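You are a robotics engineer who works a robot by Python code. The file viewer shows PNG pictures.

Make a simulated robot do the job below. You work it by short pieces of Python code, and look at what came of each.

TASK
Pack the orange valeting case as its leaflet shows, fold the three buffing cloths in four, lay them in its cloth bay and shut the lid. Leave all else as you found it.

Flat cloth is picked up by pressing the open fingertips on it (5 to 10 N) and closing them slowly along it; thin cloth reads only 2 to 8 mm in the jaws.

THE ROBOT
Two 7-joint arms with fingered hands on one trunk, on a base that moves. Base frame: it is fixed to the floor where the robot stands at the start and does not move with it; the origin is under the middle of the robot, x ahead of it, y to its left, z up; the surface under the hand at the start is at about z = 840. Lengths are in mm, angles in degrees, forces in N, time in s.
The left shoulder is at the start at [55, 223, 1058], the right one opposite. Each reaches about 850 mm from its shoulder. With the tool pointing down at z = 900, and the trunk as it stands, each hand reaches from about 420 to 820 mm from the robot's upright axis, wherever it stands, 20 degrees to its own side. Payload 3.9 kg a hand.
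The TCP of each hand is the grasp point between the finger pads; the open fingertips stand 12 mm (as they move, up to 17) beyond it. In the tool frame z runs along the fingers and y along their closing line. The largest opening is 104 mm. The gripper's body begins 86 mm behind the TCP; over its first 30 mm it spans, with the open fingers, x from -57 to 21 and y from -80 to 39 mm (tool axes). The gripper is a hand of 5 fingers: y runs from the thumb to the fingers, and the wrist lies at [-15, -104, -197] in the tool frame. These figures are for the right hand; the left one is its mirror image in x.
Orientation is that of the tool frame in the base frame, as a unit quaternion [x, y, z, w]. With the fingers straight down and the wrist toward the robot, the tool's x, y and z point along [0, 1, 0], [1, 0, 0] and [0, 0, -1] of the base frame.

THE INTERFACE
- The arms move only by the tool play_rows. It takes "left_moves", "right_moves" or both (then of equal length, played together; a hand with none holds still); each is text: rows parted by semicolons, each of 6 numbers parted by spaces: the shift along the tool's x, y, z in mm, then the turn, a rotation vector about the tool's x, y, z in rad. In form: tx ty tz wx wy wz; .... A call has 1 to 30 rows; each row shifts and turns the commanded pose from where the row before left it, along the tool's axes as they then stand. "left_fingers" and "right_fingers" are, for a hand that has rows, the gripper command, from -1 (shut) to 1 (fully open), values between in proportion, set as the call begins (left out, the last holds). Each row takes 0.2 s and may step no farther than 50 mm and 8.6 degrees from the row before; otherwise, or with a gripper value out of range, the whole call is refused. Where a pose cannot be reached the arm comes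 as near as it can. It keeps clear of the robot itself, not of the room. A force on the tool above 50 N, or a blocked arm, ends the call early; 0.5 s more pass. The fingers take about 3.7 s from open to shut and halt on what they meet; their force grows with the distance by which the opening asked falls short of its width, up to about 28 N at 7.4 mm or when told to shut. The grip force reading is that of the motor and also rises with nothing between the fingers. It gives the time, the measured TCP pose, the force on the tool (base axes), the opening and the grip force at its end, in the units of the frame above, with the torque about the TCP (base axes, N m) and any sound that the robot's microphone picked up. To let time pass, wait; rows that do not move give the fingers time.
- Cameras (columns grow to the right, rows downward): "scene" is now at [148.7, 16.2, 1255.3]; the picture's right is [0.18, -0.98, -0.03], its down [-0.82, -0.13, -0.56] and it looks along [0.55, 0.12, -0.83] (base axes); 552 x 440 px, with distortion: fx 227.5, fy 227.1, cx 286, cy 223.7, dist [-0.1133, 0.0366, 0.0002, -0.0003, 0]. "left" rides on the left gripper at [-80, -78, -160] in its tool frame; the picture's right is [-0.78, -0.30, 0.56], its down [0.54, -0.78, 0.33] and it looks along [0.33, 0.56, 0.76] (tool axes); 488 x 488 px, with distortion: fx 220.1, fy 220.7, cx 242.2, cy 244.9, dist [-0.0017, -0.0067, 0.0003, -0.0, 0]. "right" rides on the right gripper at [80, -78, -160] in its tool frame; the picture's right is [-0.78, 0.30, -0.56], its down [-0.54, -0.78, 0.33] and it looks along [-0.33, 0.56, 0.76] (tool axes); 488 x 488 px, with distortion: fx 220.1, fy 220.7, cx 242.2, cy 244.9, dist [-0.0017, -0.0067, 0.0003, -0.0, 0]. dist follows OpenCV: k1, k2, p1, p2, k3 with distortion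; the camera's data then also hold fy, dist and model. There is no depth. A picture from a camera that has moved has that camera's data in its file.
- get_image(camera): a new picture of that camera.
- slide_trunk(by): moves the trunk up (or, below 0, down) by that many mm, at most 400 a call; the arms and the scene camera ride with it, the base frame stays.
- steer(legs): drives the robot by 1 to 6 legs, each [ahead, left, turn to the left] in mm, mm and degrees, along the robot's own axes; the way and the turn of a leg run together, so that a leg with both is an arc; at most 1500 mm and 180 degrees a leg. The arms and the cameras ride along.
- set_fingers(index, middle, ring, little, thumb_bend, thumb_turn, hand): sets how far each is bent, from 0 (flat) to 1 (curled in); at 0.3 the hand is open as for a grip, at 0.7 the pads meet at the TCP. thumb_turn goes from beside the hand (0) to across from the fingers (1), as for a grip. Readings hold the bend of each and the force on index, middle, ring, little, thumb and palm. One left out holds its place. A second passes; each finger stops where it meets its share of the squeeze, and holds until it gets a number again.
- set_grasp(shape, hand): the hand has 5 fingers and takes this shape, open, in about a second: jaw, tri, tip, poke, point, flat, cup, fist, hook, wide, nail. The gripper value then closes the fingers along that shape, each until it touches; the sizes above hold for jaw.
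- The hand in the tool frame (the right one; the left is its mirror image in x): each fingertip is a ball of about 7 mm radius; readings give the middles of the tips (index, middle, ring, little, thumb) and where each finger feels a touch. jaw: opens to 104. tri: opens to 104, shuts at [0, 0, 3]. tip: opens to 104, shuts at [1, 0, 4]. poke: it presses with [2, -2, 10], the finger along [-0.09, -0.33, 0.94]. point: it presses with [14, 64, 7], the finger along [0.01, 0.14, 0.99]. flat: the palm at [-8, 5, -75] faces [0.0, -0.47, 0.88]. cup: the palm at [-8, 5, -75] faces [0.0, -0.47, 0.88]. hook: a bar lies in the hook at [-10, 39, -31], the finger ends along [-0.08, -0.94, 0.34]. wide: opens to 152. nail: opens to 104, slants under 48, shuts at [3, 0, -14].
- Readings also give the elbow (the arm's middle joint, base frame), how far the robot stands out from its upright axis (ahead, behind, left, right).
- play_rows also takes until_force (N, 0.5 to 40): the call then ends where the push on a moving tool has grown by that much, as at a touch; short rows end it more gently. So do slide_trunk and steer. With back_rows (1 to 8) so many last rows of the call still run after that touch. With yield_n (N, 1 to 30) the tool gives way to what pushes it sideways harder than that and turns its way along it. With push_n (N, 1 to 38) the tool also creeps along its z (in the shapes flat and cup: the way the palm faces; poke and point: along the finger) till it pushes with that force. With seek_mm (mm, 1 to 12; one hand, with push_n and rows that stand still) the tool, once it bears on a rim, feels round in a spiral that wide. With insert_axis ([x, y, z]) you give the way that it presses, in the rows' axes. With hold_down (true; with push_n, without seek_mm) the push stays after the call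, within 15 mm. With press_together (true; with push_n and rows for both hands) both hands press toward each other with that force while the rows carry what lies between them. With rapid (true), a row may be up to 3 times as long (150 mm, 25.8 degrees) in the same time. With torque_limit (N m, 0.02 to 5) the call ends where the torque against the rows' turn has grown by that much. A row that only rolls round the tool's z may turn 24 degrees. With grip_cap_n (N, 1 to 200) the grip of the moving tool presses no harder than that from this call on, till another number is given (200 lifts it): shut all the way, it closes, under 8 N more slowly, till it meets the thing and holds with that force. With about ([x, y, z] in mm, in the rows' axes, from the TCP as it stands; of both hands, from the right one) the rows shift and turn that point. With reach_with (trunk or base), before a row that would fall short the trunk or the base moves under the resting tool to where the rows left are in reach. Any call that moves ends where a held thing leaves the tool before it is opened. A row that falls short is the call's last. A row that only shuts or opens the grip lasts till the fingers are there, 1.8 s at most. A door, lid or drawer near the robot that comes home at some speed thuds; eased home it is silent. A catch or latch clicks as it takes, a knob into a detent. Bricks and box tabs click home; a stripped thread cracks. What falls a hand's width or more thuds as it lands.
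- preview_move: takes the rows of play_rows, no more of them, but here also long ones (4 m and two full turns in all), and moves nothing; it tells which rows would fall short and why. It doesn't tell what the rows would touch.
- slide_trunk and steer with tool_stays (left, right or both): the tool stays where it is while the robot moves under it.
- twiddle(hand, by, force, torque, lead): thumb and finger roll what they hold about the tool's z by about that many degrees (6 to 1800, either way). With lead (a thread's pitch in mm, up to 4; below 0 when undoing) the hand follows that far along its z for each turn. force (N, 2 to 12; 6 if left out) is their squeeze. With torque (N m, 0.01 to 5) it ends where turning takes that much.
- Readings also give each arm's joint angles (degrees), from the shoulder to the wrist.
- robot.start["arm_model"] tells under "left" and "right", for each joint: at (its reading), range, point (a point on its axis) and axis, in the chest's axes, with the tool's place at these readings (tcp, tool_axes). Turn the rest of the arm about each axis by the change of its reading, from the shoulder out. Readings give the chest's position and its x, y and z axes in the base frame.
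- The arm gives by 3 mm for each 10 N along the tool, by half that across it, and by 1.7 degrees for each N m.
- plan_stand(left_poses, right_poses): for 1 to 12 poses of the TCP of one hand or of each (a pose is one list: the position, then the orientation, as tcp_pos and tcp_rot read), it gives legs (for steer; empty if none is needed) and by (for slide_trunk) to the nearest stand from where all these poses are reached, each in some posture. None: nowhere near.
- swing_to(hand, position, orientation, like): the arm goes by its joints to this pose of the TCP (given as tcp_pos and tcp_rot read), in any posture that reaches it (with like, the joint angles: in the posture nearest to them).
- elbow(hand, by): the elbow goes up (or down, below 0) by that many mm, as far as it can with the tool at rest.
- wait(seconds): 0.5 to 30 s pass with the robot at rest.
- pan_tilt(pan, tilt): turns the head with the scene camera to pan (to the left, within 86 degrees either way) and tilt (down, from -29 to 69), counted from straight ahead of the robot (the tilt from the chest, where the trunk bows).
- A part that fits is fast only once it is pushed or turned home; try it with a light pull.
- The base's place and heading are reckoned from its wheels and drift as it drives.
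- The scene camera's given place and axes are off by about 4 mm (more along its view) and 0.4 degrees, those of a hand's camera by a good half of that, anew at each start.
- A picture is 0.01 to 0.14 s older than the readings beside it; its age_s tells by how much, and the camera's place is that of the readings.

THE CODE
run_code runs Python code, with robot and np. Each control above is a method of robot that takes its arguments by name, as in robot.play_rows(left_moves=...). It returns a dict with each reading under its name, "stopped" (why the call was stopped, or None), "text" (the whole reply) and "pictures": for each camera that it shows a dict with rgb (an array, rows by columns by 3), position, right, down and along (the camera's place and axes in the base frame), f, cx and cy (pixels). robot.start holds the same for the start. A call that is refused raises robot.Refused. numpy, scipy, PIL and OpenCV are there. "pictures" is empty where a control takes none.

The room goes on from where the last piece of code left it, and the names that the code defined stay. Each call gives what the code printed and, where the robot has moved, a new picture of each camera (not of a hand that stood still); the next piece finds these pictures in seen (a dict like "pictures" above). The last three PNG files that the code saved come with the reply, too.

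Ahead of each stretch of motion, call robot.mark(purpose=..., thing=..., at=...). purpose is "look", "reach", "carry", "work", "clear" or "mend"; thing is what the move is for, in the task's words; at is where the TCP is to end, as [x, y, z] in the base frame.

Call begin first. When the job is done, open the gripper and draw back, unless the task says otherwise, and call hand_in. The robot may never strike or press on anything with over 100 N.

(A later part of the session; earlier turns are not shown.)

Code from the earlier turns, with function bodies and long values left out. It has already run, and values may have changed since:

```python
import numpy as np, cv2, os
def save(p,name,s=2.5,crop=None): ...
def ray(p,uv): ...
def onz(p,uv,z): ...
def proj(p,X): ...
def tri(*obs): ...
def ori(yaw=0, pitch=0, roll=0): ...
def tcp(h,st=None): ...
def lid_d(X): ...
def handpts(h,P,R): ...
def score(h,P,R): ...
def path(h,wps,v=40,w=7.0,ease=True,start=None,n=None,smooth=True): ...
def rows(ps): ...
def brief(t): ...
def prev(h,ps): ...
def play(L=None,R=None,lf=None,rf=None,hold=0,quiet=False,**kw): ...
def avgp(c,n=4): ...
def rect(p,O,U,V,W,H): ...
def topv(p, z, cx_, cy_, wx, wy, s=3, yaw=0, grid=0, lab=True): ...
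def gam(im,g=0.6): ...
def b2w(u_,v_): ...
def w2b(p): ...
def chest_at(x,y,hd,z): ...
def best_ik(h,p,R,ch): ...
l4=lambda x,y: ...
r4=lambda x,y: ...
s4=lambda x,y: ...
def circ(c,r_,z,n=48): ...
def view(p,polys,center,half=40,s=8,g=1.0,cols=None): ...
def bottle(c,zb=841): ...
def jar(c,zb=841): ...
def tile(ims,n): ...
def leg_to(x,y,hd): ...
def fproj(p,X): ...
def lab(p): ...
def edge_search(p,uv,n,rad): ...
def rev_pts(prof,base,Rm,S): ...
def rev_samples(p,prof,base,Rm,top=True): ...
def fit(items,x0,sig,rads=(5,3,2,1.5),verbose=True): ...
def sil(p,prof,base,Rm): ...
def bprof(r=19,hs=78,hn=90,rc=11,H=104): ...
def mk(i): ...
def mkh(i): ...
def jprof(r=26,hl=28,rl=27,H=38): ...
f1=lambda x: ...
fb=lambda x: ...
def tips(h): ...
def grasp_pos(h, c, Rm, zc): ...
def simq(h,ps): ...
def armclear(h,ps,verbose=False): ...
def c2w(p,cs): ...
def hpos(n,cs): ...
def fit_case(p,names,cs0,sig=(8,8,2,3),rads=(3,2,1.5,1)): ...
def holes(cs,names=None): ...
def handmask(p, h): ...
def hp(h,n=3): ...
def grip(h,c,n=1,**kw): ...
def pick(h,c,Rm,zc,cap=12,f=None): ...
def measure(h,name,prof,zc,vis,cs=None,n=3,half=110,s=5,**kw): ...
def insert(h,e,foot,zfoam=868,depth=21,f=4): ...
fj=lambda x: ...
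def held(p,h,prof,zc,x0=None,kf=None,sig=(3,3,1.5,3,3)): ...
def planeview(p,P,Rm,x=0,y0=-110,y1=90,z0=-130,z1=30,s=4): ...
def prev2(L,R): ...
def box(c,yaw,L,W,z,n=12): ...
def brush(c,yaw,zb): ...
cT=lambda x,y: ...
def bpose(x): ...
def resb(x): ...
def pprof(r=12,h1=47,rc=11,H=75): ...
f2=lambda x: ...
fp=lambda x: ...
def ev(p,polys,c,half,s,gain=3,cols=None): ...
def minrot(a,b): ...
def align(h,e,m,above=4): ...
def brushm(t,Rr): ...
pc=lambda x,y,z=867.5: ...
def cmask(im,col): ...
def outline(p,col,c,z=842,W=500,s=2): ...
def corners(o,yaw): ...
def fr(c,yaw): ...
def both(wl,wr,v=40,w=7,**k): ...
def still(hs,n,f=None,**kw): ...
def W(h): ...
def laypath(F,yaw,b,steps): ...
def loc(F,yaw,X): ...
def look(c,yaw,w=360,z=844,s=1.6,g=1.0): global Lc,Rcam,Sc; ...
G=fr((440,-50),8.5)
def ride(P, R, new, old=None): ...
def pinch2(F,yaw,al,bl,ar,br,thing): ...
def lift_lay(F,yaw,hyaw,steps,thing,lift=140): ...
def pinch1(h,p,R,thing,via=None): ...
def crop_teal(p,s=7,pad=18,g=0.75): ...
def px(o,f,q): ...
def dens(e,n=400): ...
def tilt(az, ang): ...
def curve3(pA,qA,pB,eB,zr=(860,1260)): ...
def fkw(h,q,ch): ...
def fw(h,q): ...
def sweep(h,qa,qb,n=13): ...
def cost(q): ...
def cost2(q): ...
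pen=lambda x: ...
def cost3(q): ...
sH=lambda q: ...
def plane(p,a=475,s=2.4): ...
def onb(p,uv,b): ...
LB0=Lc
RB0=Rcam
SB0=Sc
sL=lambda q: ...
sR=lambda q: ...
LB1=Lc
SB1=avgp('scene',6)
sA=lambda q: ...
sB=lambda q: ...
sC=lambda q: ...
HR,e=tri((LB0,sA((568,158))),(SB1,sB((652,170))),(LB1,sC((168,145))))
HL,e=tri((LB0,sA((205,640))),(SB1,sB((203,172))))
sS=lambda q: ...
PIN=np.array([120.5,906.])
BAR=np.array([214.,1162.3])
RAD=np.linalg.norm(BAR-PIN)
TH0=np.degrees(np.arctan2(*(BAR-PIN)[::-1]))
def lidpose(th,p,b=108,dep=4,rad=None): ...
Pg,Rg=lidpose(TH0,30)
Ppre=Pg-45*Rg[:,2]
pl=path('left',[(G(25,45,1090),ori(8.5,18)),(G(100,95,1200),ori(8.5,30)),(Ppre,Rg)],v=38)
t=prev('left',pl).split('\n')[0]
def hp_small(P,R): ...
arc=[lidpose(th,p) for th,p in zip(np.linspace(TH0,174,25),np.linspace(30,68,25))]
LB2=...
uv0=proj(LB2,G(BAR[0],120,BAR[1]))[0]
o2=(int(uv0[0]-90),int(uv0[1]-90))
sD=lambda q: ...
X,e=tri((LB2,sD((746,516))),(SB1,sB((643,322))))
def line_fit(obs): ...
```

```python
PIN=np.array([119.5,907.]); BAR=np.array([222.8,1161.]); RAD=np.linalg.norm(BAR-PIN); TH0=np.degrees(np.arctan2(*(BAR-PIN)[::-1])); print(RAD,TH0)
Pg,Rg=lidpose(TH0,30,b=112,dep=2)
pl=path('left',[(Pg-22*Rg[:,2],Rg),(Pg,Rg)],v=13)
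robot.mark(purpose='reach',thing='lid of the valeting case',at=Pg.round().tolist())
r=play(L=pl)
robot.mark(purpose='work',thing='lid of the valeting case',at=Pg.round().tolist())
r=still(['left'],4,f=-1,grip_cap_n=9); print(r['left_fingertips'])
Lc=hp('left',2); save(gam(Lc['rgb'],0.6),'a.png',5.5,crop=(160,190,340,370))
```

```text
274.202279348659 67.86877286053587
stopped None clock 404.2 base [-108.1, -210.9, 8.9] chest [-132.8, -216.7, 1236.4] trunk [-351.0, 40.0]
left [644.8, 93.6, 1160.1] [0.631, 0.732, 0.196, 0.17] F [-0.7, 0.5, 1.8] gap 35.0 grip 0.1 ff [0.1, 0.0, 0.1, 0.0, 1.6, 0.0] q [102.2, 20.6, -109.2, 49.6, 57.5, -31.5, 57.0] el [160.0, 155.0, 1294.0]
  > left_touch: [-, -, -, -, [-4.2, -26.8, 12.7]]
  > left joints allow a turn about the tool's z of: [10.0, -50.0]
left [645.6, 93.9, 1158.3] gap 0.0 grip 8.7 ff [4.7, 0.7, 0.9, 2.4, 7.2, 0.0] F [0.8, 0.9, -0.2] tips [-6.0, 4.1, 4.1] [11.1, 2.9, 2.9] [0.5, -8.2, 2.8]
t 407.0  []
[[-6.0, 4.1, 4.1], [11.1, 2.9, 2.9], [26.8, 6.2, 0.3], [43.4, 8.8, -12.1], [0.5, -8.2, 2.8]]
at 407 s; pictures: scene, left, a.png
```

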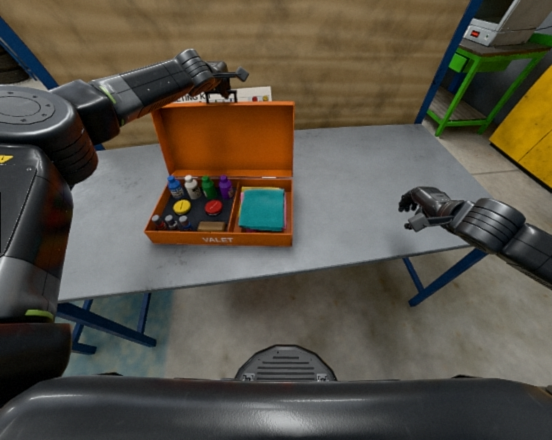

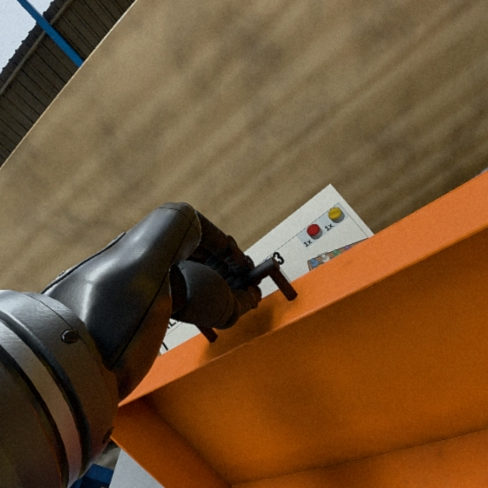

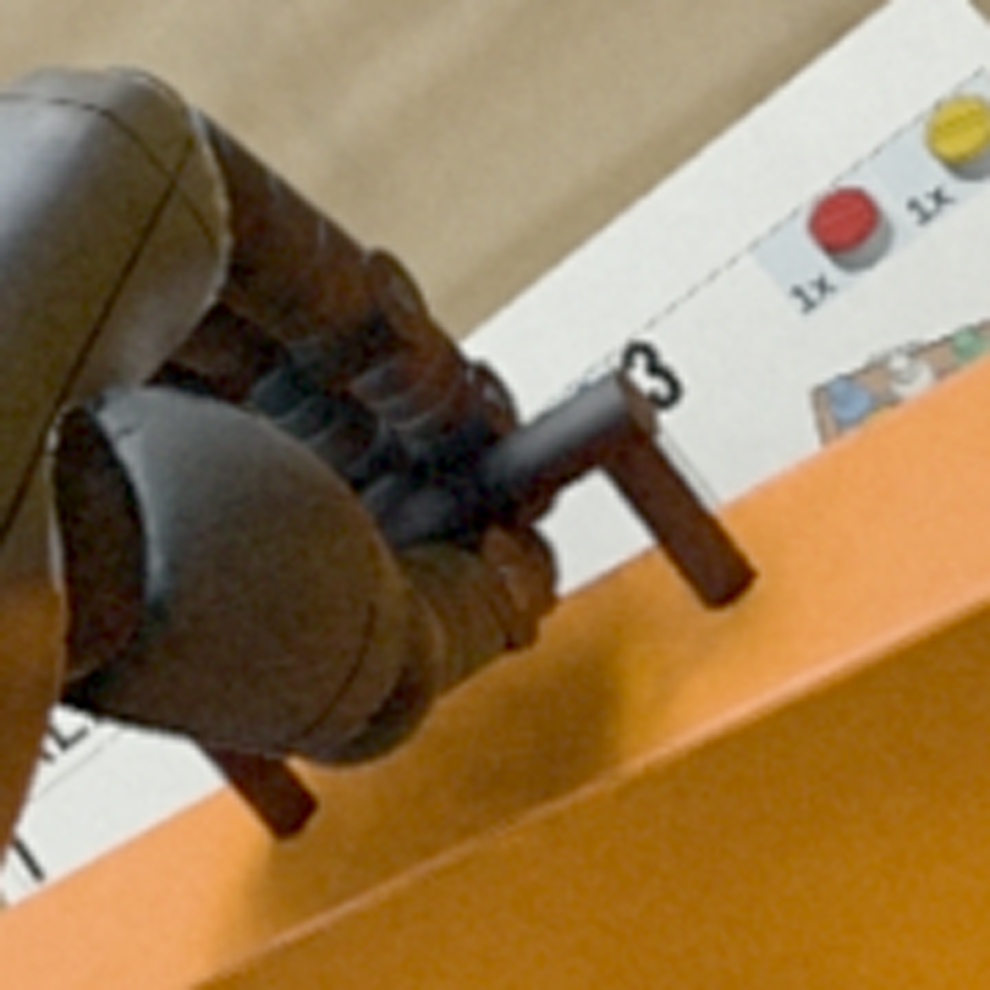

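```python
print([l for l in r['text'].split('\n') if 'touch' in l])
LB3=Lc; sE=lambda q:px((160,190),5.5,q)
X,e=tri((LB0,sA((568,158))),(LB1,sC((168,145))),(LB2,sD((676,374))),(LB3,sE((636,402)))); print(loc(G,8.5,X).round(1),e)
print('bar',line_fit([(LB0,sA((420,350))),(LB1,sC((70,330))),(LB2,sD((520,455))),(LB3,sE((555,450)))]))
print('rim',line_fit([(LB0,sA((600,560))),(LB1,sC((255,600))),(LB2,sD((620,692))),(LB3,sE((620,772)))]))
print('bar01',line_fit([(LB0,sA((420,350))),(LB1,sC((70,330)))]))
for p,q in ((LB0,sA((420,350))),(LB1,sC((70,330))),(LB2,sD((520,455))),(LB3,sE((555,450)))):
    o=loc(G,8.5,np.array(p['position'])); d=np.array(ray(p,q)); print(o.round(0),d.round(3))
P,R=tcp('left'); print(loc(G,8.5,P), R.T@(G(BAR[0],112,BAR[1])-P))
```

```text
['left_touch: [[-6.4, 3.3, -5.7], [11.5, 3.5, -5.1], [27.2, 3.8, -4.7], [43.9, 4.8, -10.3], [-1.6, -5.9, -5.5]]']
[ 222.2   81.5 1161.4] [0.71, 1.33, 0.58, 1.35]
bar (array([ 225., 1161.]), array([ 0.5,  0.4, -0. , -0.1]))
rim (array([ 185.7, 1137.2]), array([ 1.2, -0.9,  0.3, -0.6]))
bar01 (array([ 220.3, 1161.1]), array([ 0., -0.]))
[-257.  -88. 1228.] [ 0.842  0.524 -0.128]
[ -59.  -76. 1144.] [0.743 0.667 0.051]
[  46.   32. 1296.] [ 0.689  0.457 -0.563]
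[  78.   35. 1256.] [ 0.737  0.443 -0.51 ]
[ 224.61143577  111.92976781 1158.3       ] [ 0.07255261 -0.22268203 -3.24366782]
at 407 s; pictures: none, as the robot has not moved
```

```python
OFF=np.array([0,-1.3,-11.]); P,R=tcp('left'); B0=loc(G,8.5,P+R@OFF); PIN=np.array([119.5,908.5]); v_=B0[[0,2]]-PIN; RAD=np.linalg.norm(v_); TH0=np.degrees(np.arctan2(v_[1],v_[0])); print(B0,RAD,TH0)
def lp(th):
    u=(th-TH0)/(173.3-TH0); R=ori(8.5,30+40*u); rad=RAD-2.0*min(1,u*1.5)
    return G(PIN[0]+rad*np.cos(np.radians(th)),B0[1],PIN[1]+rad*np.sin(np.radians(th)))-R@OFF,R
N=24; sp=np.ones(N); sp[:3]=[.25,.55,.85]; sp[-5:]=[.9,.75,.6,.42,.25]; tt=np.r_[0,np.cumsum(sp)]/sp.sum()
pl=[lp(TH0+(166.5-TH0)*t) for t in tt]; pl[0]=(P,R)
t=prev('left',pl).split('\n')[0]; print(t)
if t.startswith('every'):
    robot.mark(purpose='work',thing='lid of the valeting case',at=lp(173.3)[0].round().tolist())
    r=play(L=pl); print(r['left_fingertips'],[l for l in r['text'].split('\n') if 'touch' in l or 'sound' in l or 'heard' in l])
    Lc=hp('left',2); Rcam=hp('right',2); Sc=avgp('scene',3)
    save(gam(Rcam['rgb'],0.75),'a.png',6,crop=(0,0,180,180))
    save(gam(Sc['rgb'],0.8),'b.png',6,crop=(135,75,310,260))
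    save(gam(Lc['rgb'],0.7),'c.png',2)
```

```text
[ 217.99597291  111.92298959 1167.1840084 ] 276.8011432077029 69.15527468634758
every row is in reach
stopped None clock 412.2 base [-108.0, -210.9, 8.9] chest [-133.0, -215.2, 1236.5] trunk [-351.0, 40.0]
left [289.0, 41.5, 968.2] [0.54, 0.631, 0.422, 0.364] F [4.5, 4.1, -3.1] gap 0.0 grip 9.5 ff [1.6, 0.0, 0.1, 1.6, 9.2, 0.0] q [56.6, 50.1, -117.0, 120.2, -64.8, -96.7, 117.8] el [13.0, 276.0, 1105.0]
  > left_touch: [[-6.9, 4.2, -11.4], -, -, [42.6, 4.2, -11.6], [-1.4, -6.7, -8.1]]
  > left joints allow a turn about the tool's z of: [270.0, -170.0]
[[-6.2, 3.8, 4.1], [10.8, 0.9, 1.7], [27.0, 3.3, -1.3], [43.4, 8.8, -12.1], [0.5, -8.2, 2.8]] ['left_touch: [[-6.9, 4.2, -11.4], -, -, [42.6, 4.2, -11.6], [-1.4, -6.7, -8.1]]']
at 412 s; pictures: scene, left, a.png, b.png, c.png
```

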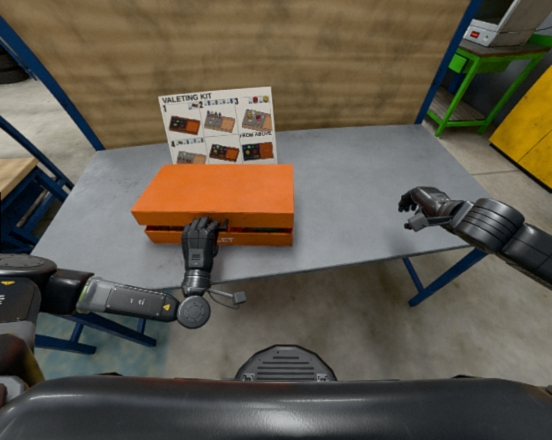

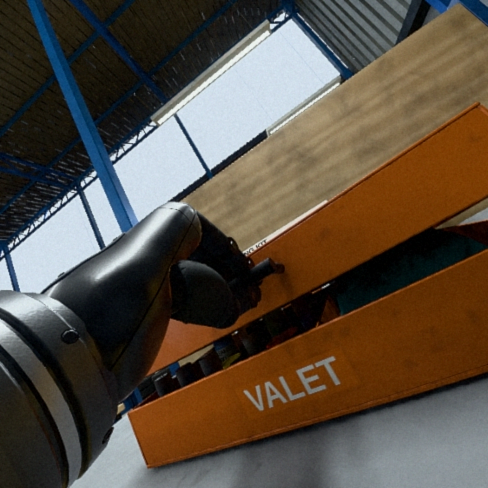

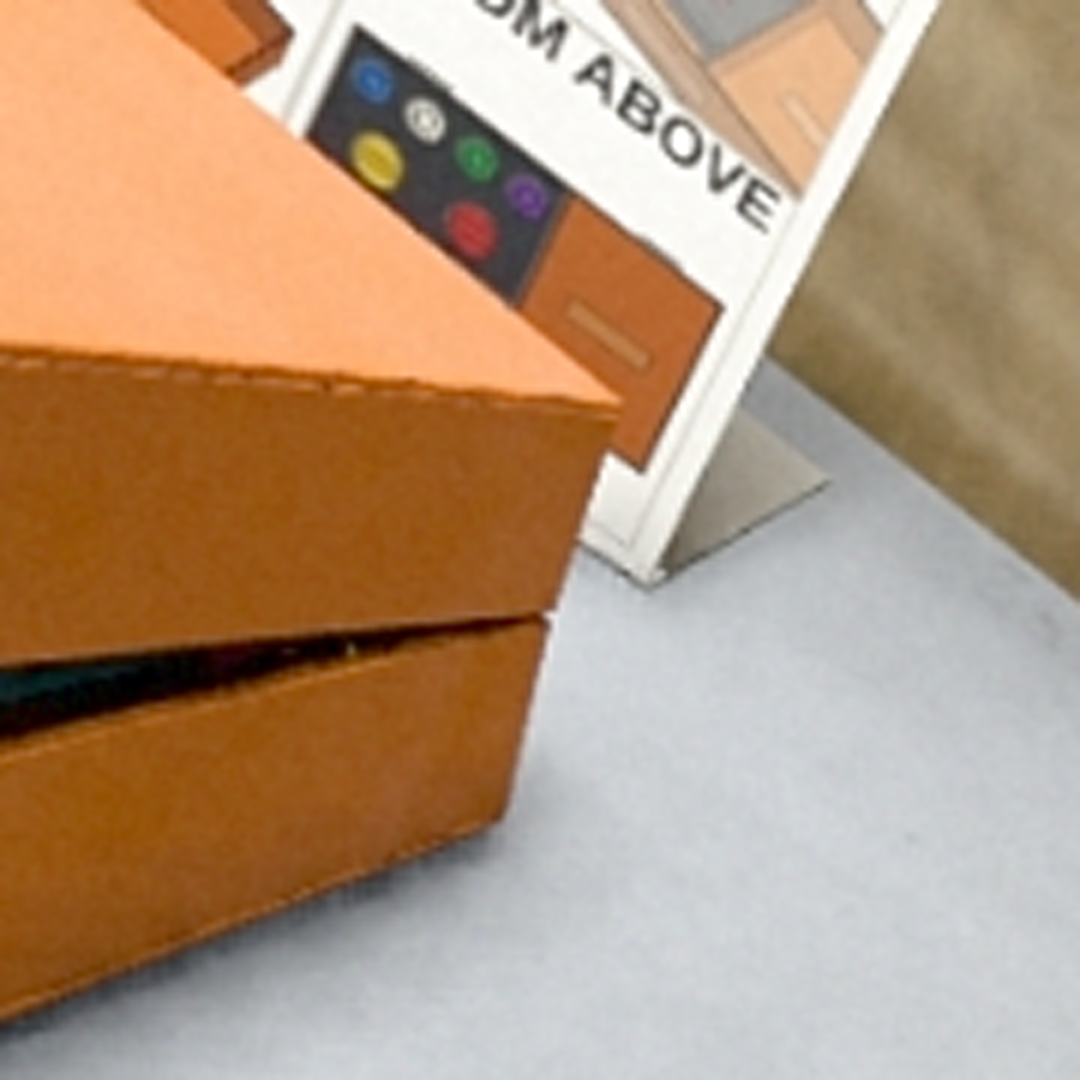

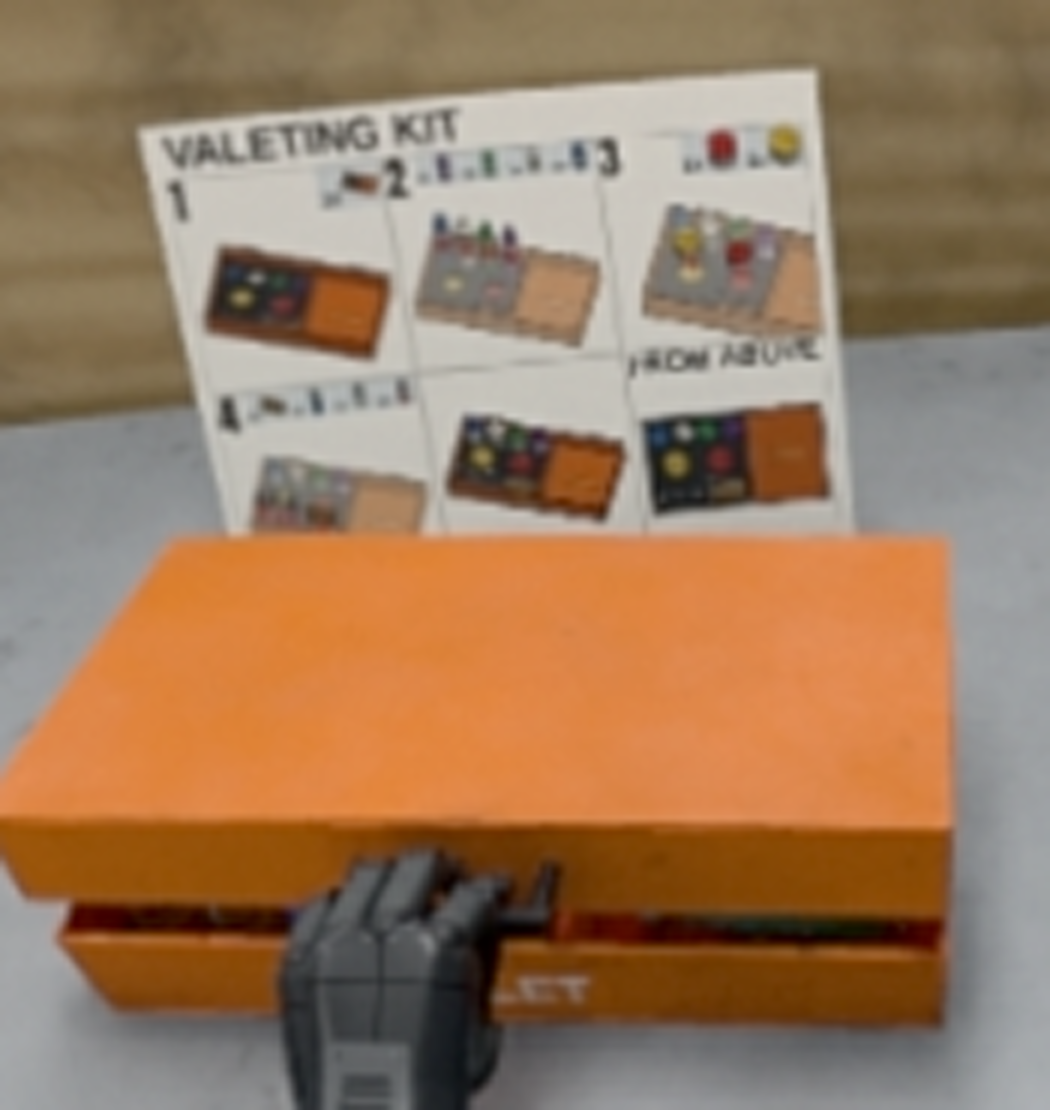

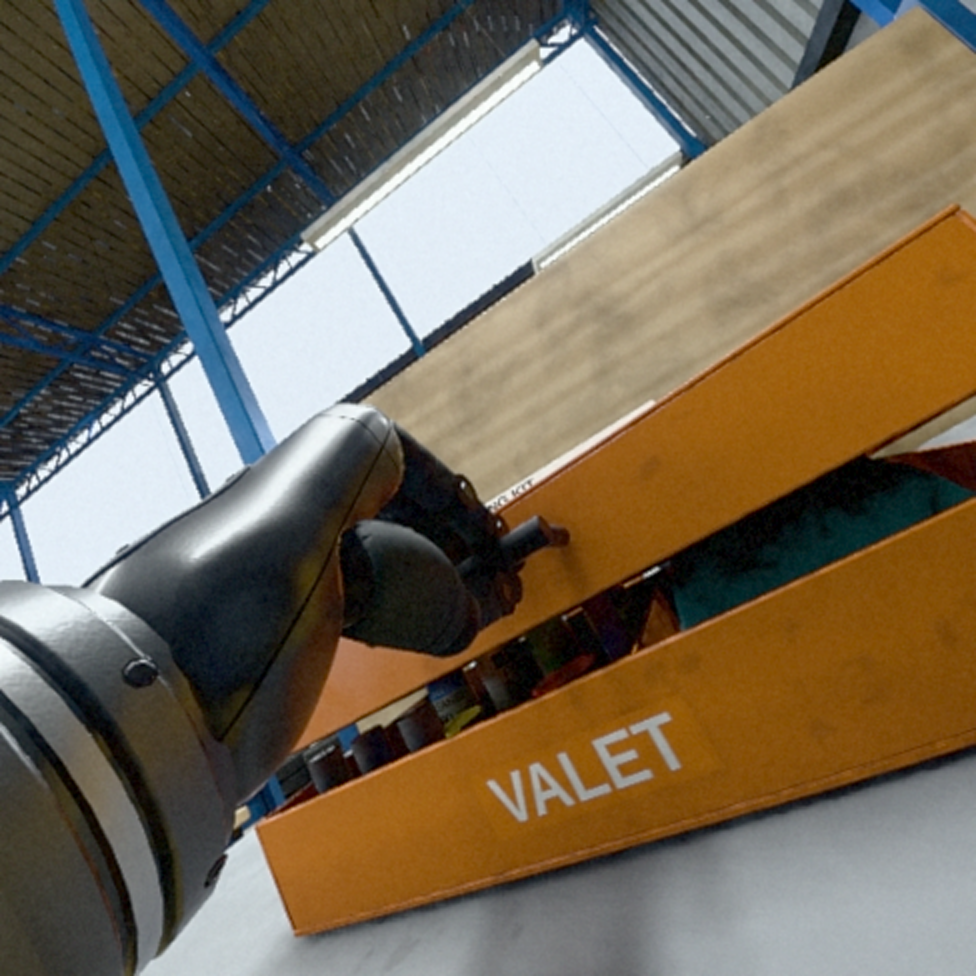

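```python
P,R=tcp('left')
def lp2(th):
    u=min(1,(th-166.5)/3); p_,R_=lp(th); return p_+u*(G(1.8,1.0,0)-G(0,0,0)),R_
pl=[(P,R)]+[lp2(th) for th in np.arange(167.4,175.3,0.85)]
r=play(L=pl,until_force=7); print(r['text'][:1500])
print(loc(G,8.5,W('left')),lp2(173.3)[0][2])
Lc=hp('left',2); Rcam=hp('right',2); Sc=avgp('scene',3)
save(gam(Rcam['rgb'],0.75),'a.png',6,crop=(0,0,180,180))
save(gam(Lc['rgb'],0.7),'c.png',2.4)
```

```text
stopped stopped in row 9 (left hand): the force on the tool changed by as much as was asked; the commanded pose now lies on the row's line, as far along as the tool got clock 414.6 base [-108.1, -210.9, 8.9] chest [-133.2, -215.4, 1236.6] trunk [-351.0, 40.0]
left [284.2, 40.4, 941.4] [0.536, 0.62, 0.433, 0.376] F [-0.3, 1.5, -11.5] gap 0.0 grip 9.7 ff [2.1, 0.1, 0.0, 0.0, 12.3, 0.0] q [50.1, 48.5, -114.2, 113.9, -70.4, -96.5, 120.6] el [4.0, 268.0, 1082.0]
  > left_touch: [[-5.4, -1.2, -5.1], -, -, -, [-1.0, -11.0, -7.9]]
  > left joints allow a turn about the tool's z of: [270.0, -170.0]
  > heard: click
  > stopped in row 9 (left hand): the force on the tool changed by as much as was asked; the commanded pose now lies on the row's line, as far along as the tool got
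clock: 414.6
left_tcp_pos: [284.2, 40.4, 941.4]
left_tcp_rot: [0.536, 0.62, 0.433, 0.376]
left_force: [-0.3, 1.5, -11.5]
left_wrist_torque: [0.06, -0.2, -0.08]
left_finger_gap: 0.0
left_grip_force: 9.7
left_shape: jaw
left_bend: [0.71, 0.72, 0.71, 0.7, 0.69, 1.0]
left_finger forces: [2.1, 0.1, 0.0, 0.0, 12.3, 0.0]
left_fingertips: [[-6.2, 0.6, 3.7], [10.8, 0.9, 1.7], [27.0, 3.3, -1.3], [43.1, 8.6, -12.7], [-1.0, -10.9, 3.1]]
left_touch: [[-5.4, -1.2, -5.1], -, -, -, [-1.0, -11.0, -7.9]]
left_joint angles: [50.1, 48.5, -114.2, 113.9, -70.4, -96.5, 120.6]
left_elbow: [4.0, 268.0, 1082.0]
right_tcp_pos: [363.0, -444.0, 1009.8]
right_tcp_rot: [0.633, 0.763, 0.1, 0.083]
right_force: [-0.1, 0.2, 0.0]
right_wrist_torque: [-0.03, -0.03, -0.02]
right_finger_gap: 30.1
right_grip_force: 0.0
right_shape: jaw
right_bend: [0.58, 0.58, 0.58, 0.58, 0.58, 1.0]
right_finger forces: [0.0, 0.1, 0.0, 0.1, 0.0, 0.1]
right_fingertips: [[6.1, 22.8, 4.1], [-11.2, 23.5, 4.1], [-28.5, 22.8, -0.9], [-42.3, 25.0, -11.9], [-0.2, -22.3, 3.6]]
right_joint angles: [20.2, 74.0, -27.0, 133.1, 33.7, -61.6, 55.8]
right_elbow: [37.0, -731.0, 1150.0]
left joints allow a turn about the tool's z of: [270.0, -170.0]
trunk travel left (down, up): [-351.0, 40.0]
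robot x, y, heading: [-108.1, -210.9, 8.9]
stands out: [480.0, 330.0, 530.0, 610.0]
chest position: [-133.2, -215.4, 1236.6]
chest axes: [[0.9881, 0.1537, -0.008], [-0.1537, 0.9881, 0.0], [0.0079, 0.0013, 1.0]]
head pan, tilt: [0.0, 52.1]
heard: click
stopped i
[-140.72670075  112.4357403   941.4       ] 938.0206307642214
at 415 s; pictures: scene, left, a.png, c.png
```

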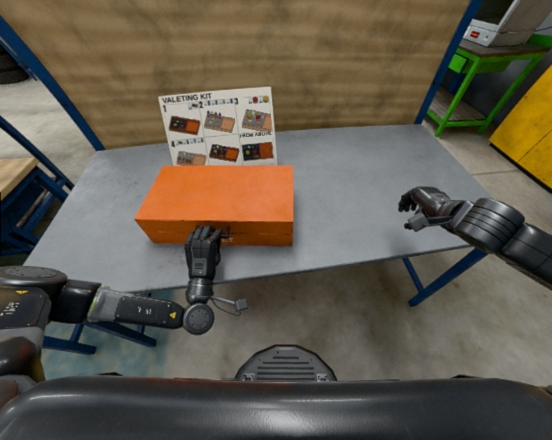

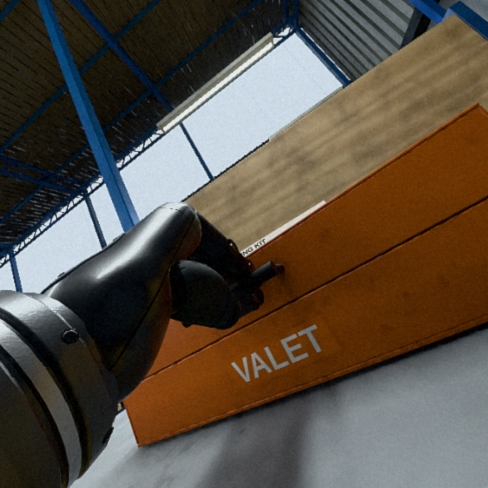

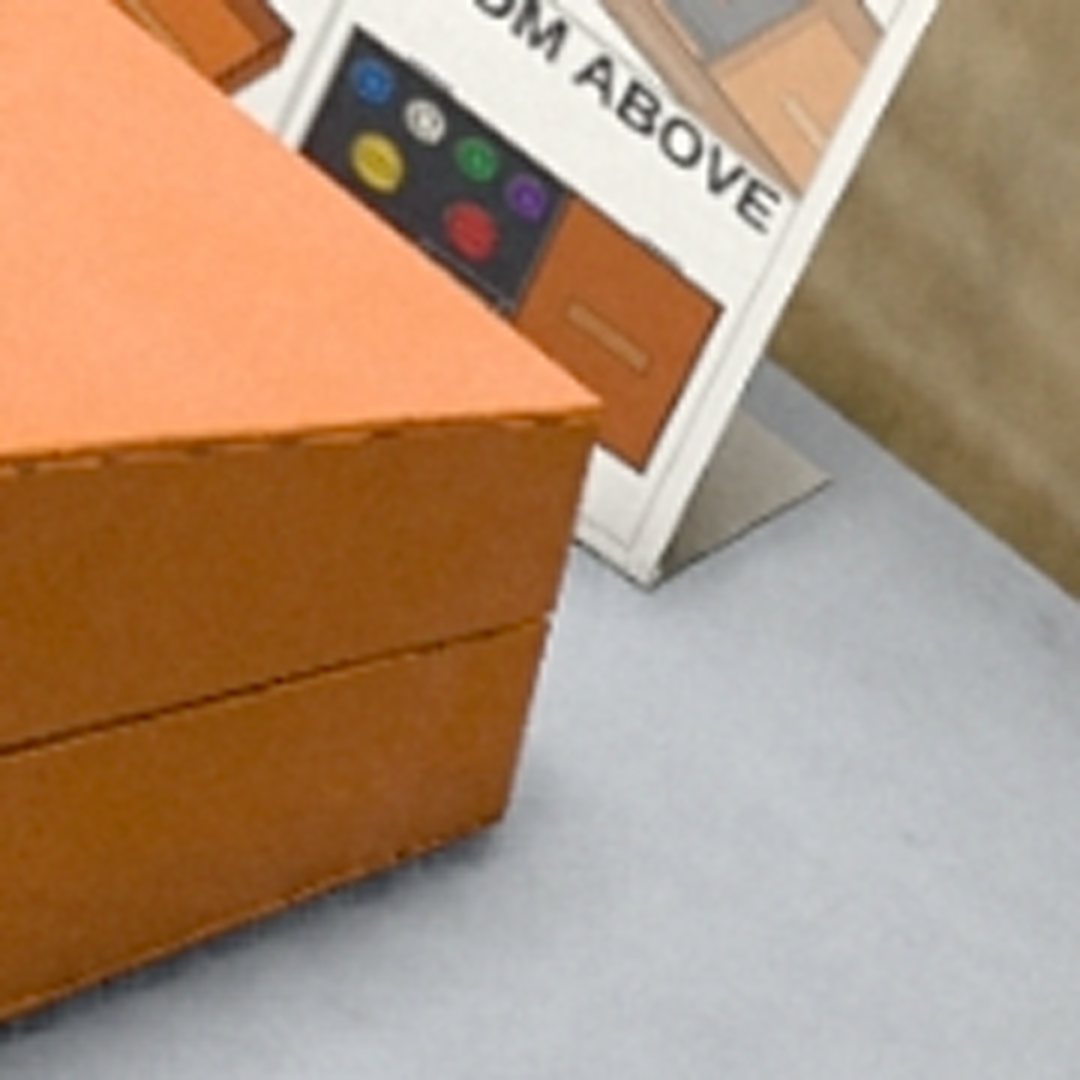

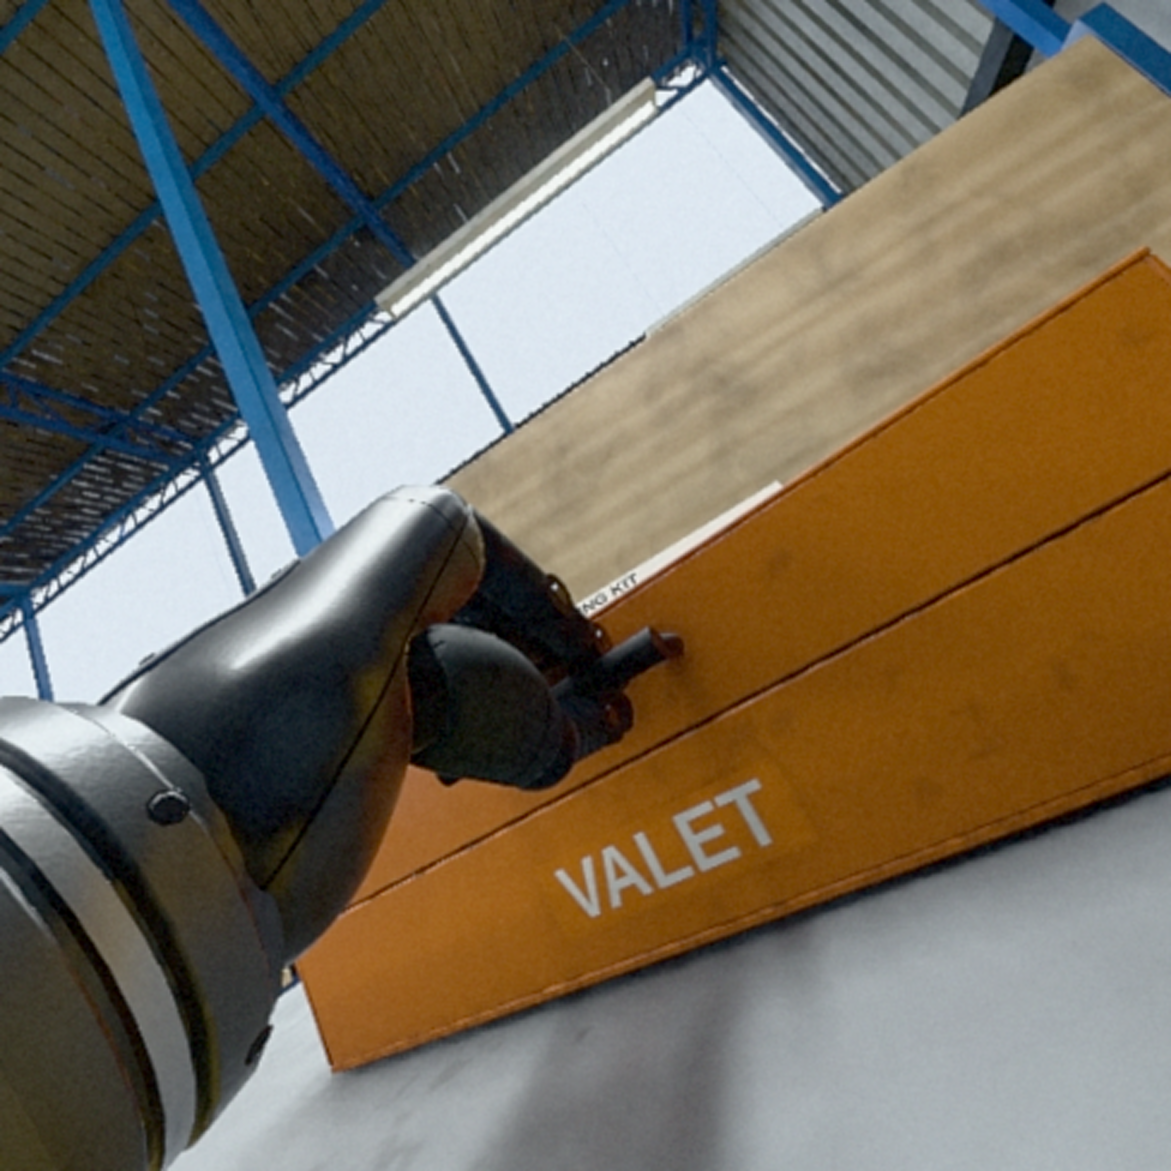

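```python
P,R=tcp('left')
pl=[(P,R)]+[(P+[0,0,-d],R) for d in (2,4,5.5,6.5)]
r=play(L=pl,hold=1); print(loc(G,8.5,W('left')))
robot.mark(purpose='clear',thing='lid of the valeting case',at=G(-235,150,1010).round().tolist())
r=still(['left'],2,f=-0.3)
P,R=tcp('left'); L0=loc(G,8.5,P)
pl=path('left',[(G(L0[0]-45,L0[1],L0[2]+6),None),(G(-215,135,975),ori(8.5,58)),(G(-225,165,1030),ori(8.5,45))],v=25)
t=prev('left',pl).split('\n')[0]; print(t,len(pl))
if t.startswith('every') and r['left_finger_gap']>28:
    r=play(L=pl)
Lc=hp('left',2); Rcam=hp('right',2); Sc=avgp('scene',4)
save(gam(Rcam['rgb'],0.75),'a.png',6,crop=(0,0,180,180))
save(gam(Sc['rgb'],0.8),'b.png',2.6)
save(gam(Lc['rgb'],0.7),'c.png',2.4)
```

```text
stopped None clock 415.8 base [-108.1, -210.9, 8.9] chest [-134.0, -215.5, 1236.8] trunk [-351.0, 40.0]
left [284.0, 39.9, 938.6] [0.534, 0.619, 0.433, 0.379] F [-0.8, 3.2, -4.3] gap 0.0 grip 9.1 ff [4.5, 0.1, 0.0, 0.2, 8.9, 0.0] q [49.6, 48.0, -113.9, 112.9, -70.8, -96.8, 121.2] el [4.0, 266.0, 1079.0]
  > left_touch: [[-6.8, 2.8, -11.2], -, -, -, [-0.9, -8.1, -8.4]]
  > left joints allow a turn about the tool's z of: [270.0, -170.0]
[-140.99840862  111.97079425  938.6       ]
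left [283.9, 38.5, 938.8] gap 36.7 grip 0.0 ff [1.5, 0.1, 0.0, 0.1, 0.0, 0.1] F [-1.9, 0.1, 0.5] tips [-5.1, 24.4, 4.1] [11.9, 25.3, 3.7] [-0.2, -26.4, 3.2]
t 418.7  []
left hand would fall short: row 7, 8, 9 (row 7: joint 4 at its end (1 is at the shoulder); short by 18.0 mm and 4.0 degrees; the last pose is in reach with the trunk moved by -350.0 mm; with reach_with the robot looks for a place from which the rows are in reach) 10
at 419 s; pictures: scene, left, a.png, b.png, c.png
```

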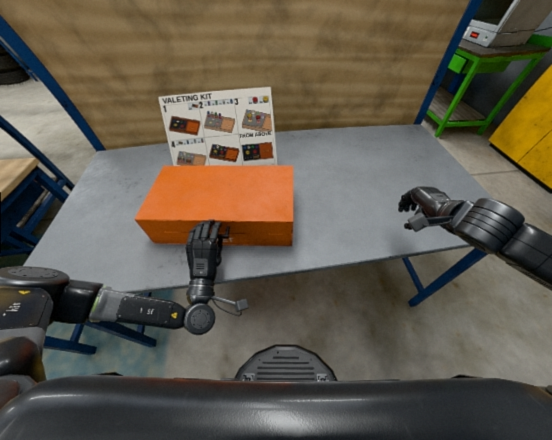

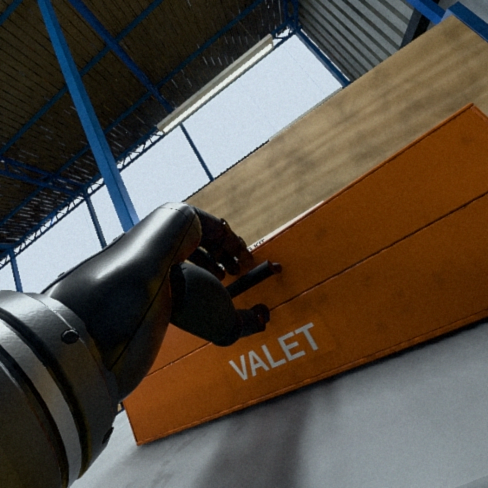

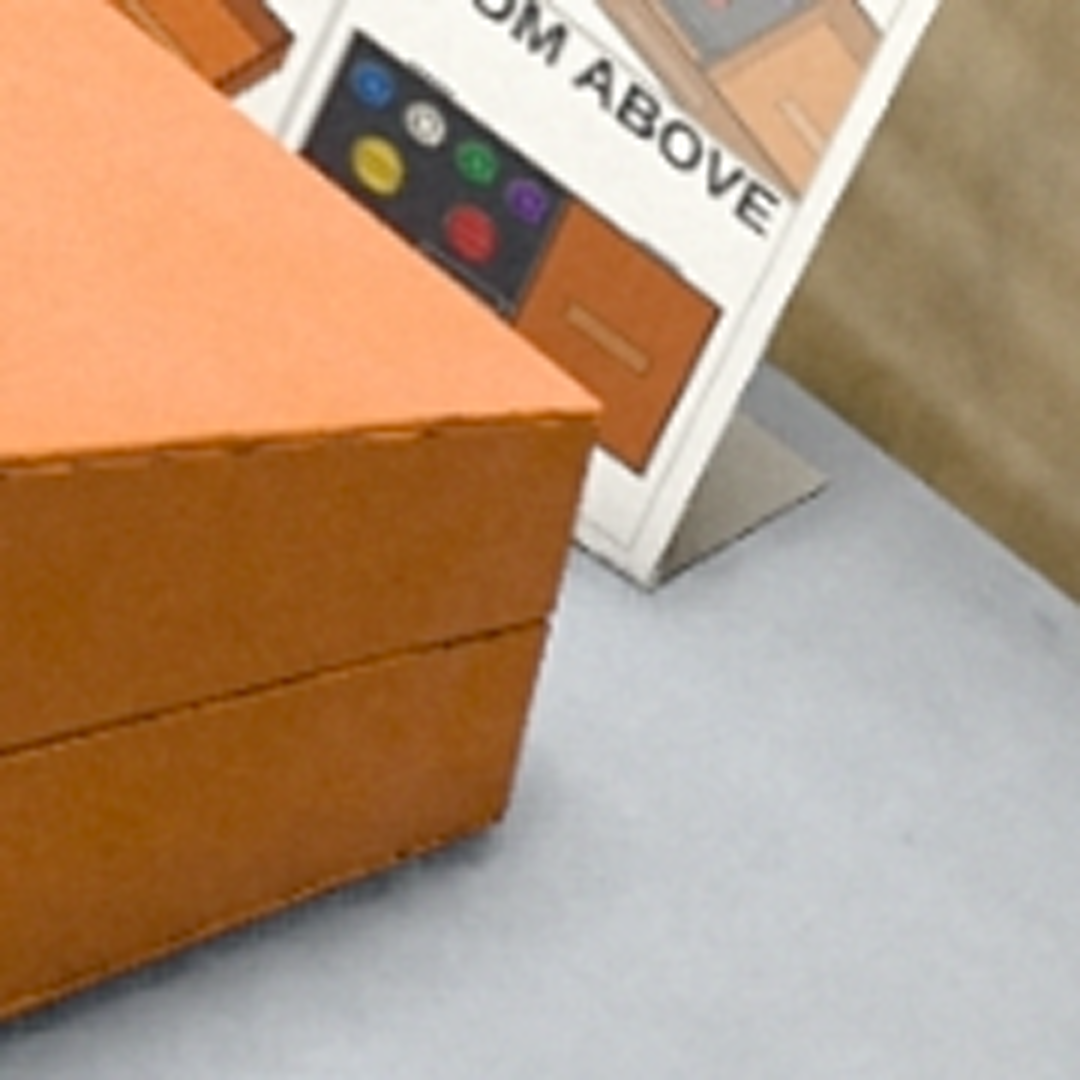

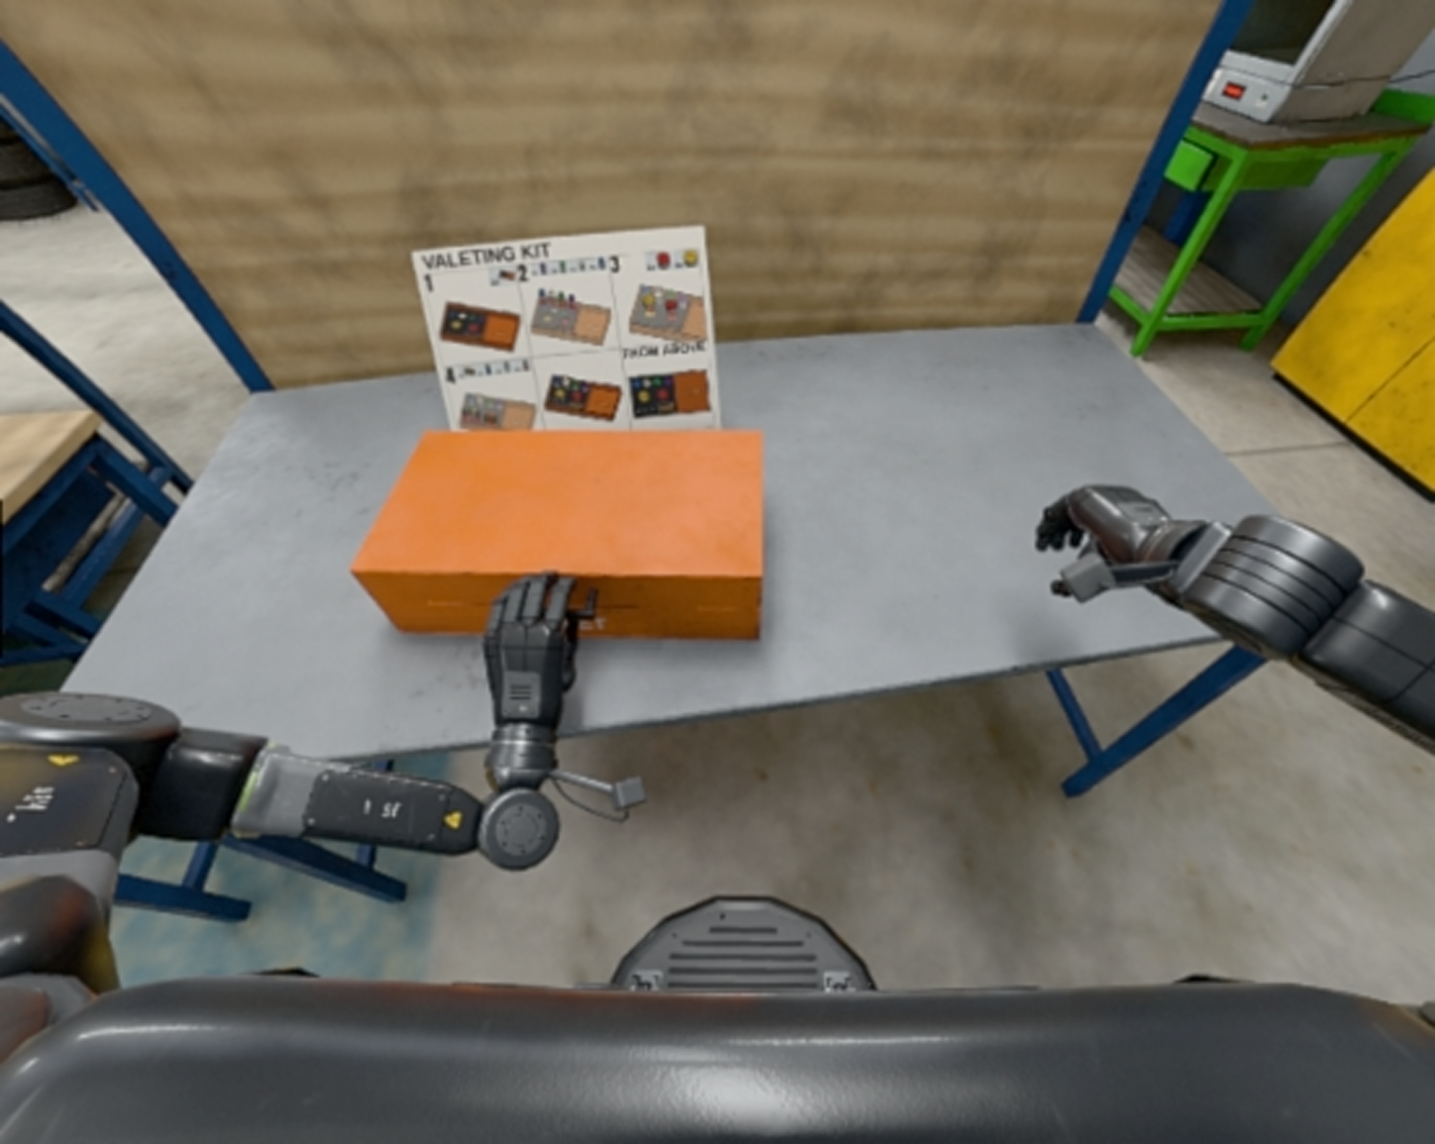

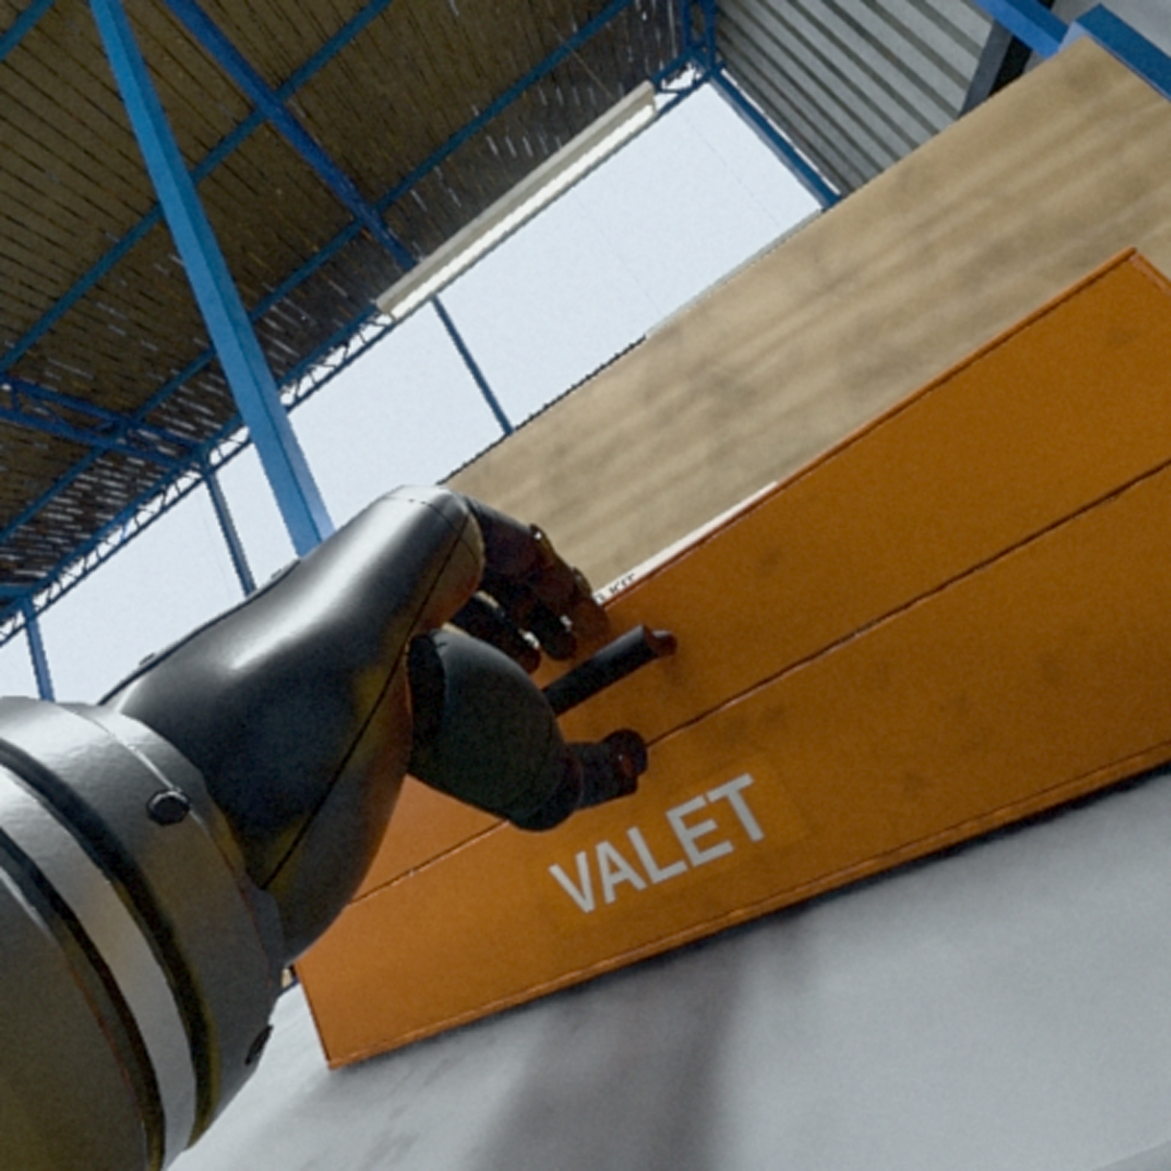

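```python
P,R=tcp('left'); L0=loc(G,8.5,P)
for end in ((-275,165,950,62),(-260,165,950,62),(-250,140,945,66)):
    pl=path('left',[(G(L0[0]-45,L0[1],L0[2]+3),None),(G(*end[:3]),ori(8.5,end[3]))],v=25)
    t=prev('left',pl).split('\n')[0]; print(end,t[:150],len(pl))
    if t.startswith('every'): break
if t.startswith('every'):
    robot.mark(purpose='clear',thing='lid of the valeting case',at=pl[-1][0].round().tolist())
    r=play(L=pl); print([l for l in r['text'].split('\n') if 'heard' in l])
Lc=hp('left',2); Rcam=hp('right',2); Sc=avgp('scene',4)
save(gam(Sc['rgb'],0.8),'b.png',2.6)
save(gam(Lc['rgb'],0.7),'c.png',2.4)
save(gam(robot.start['pictures']['scene']['rgb'],0.8),'a.png',2)
```

```text
(-275, 165, 950, 62) every row is in reach 10
stopped None clock 420.9 base [-108.1, -210.9, 8.9] chest [-135.0, -216.0, 1236.4] trunk [-351.0, 40.0]
left [143.0, 72.1, 949.1] [0.558, 0.651, 0.39, 0.335] F [-0.7, 0.3, -0.2] gap 36.7 grip 0.2 ff [0.0, 0.0, 0.1, 0.0, 0.1, 0.1] q [33.9, 66.3, -115.6, 132.0, -84.7, -98.3, 117.0] el [-100.0, 312.0, 1108.0]
  > left joints allow a turn about the tool's z of: [90.0, -100.0]
[]
at 421 s; pictures: scene, left, b.png, c.png, a.png
```

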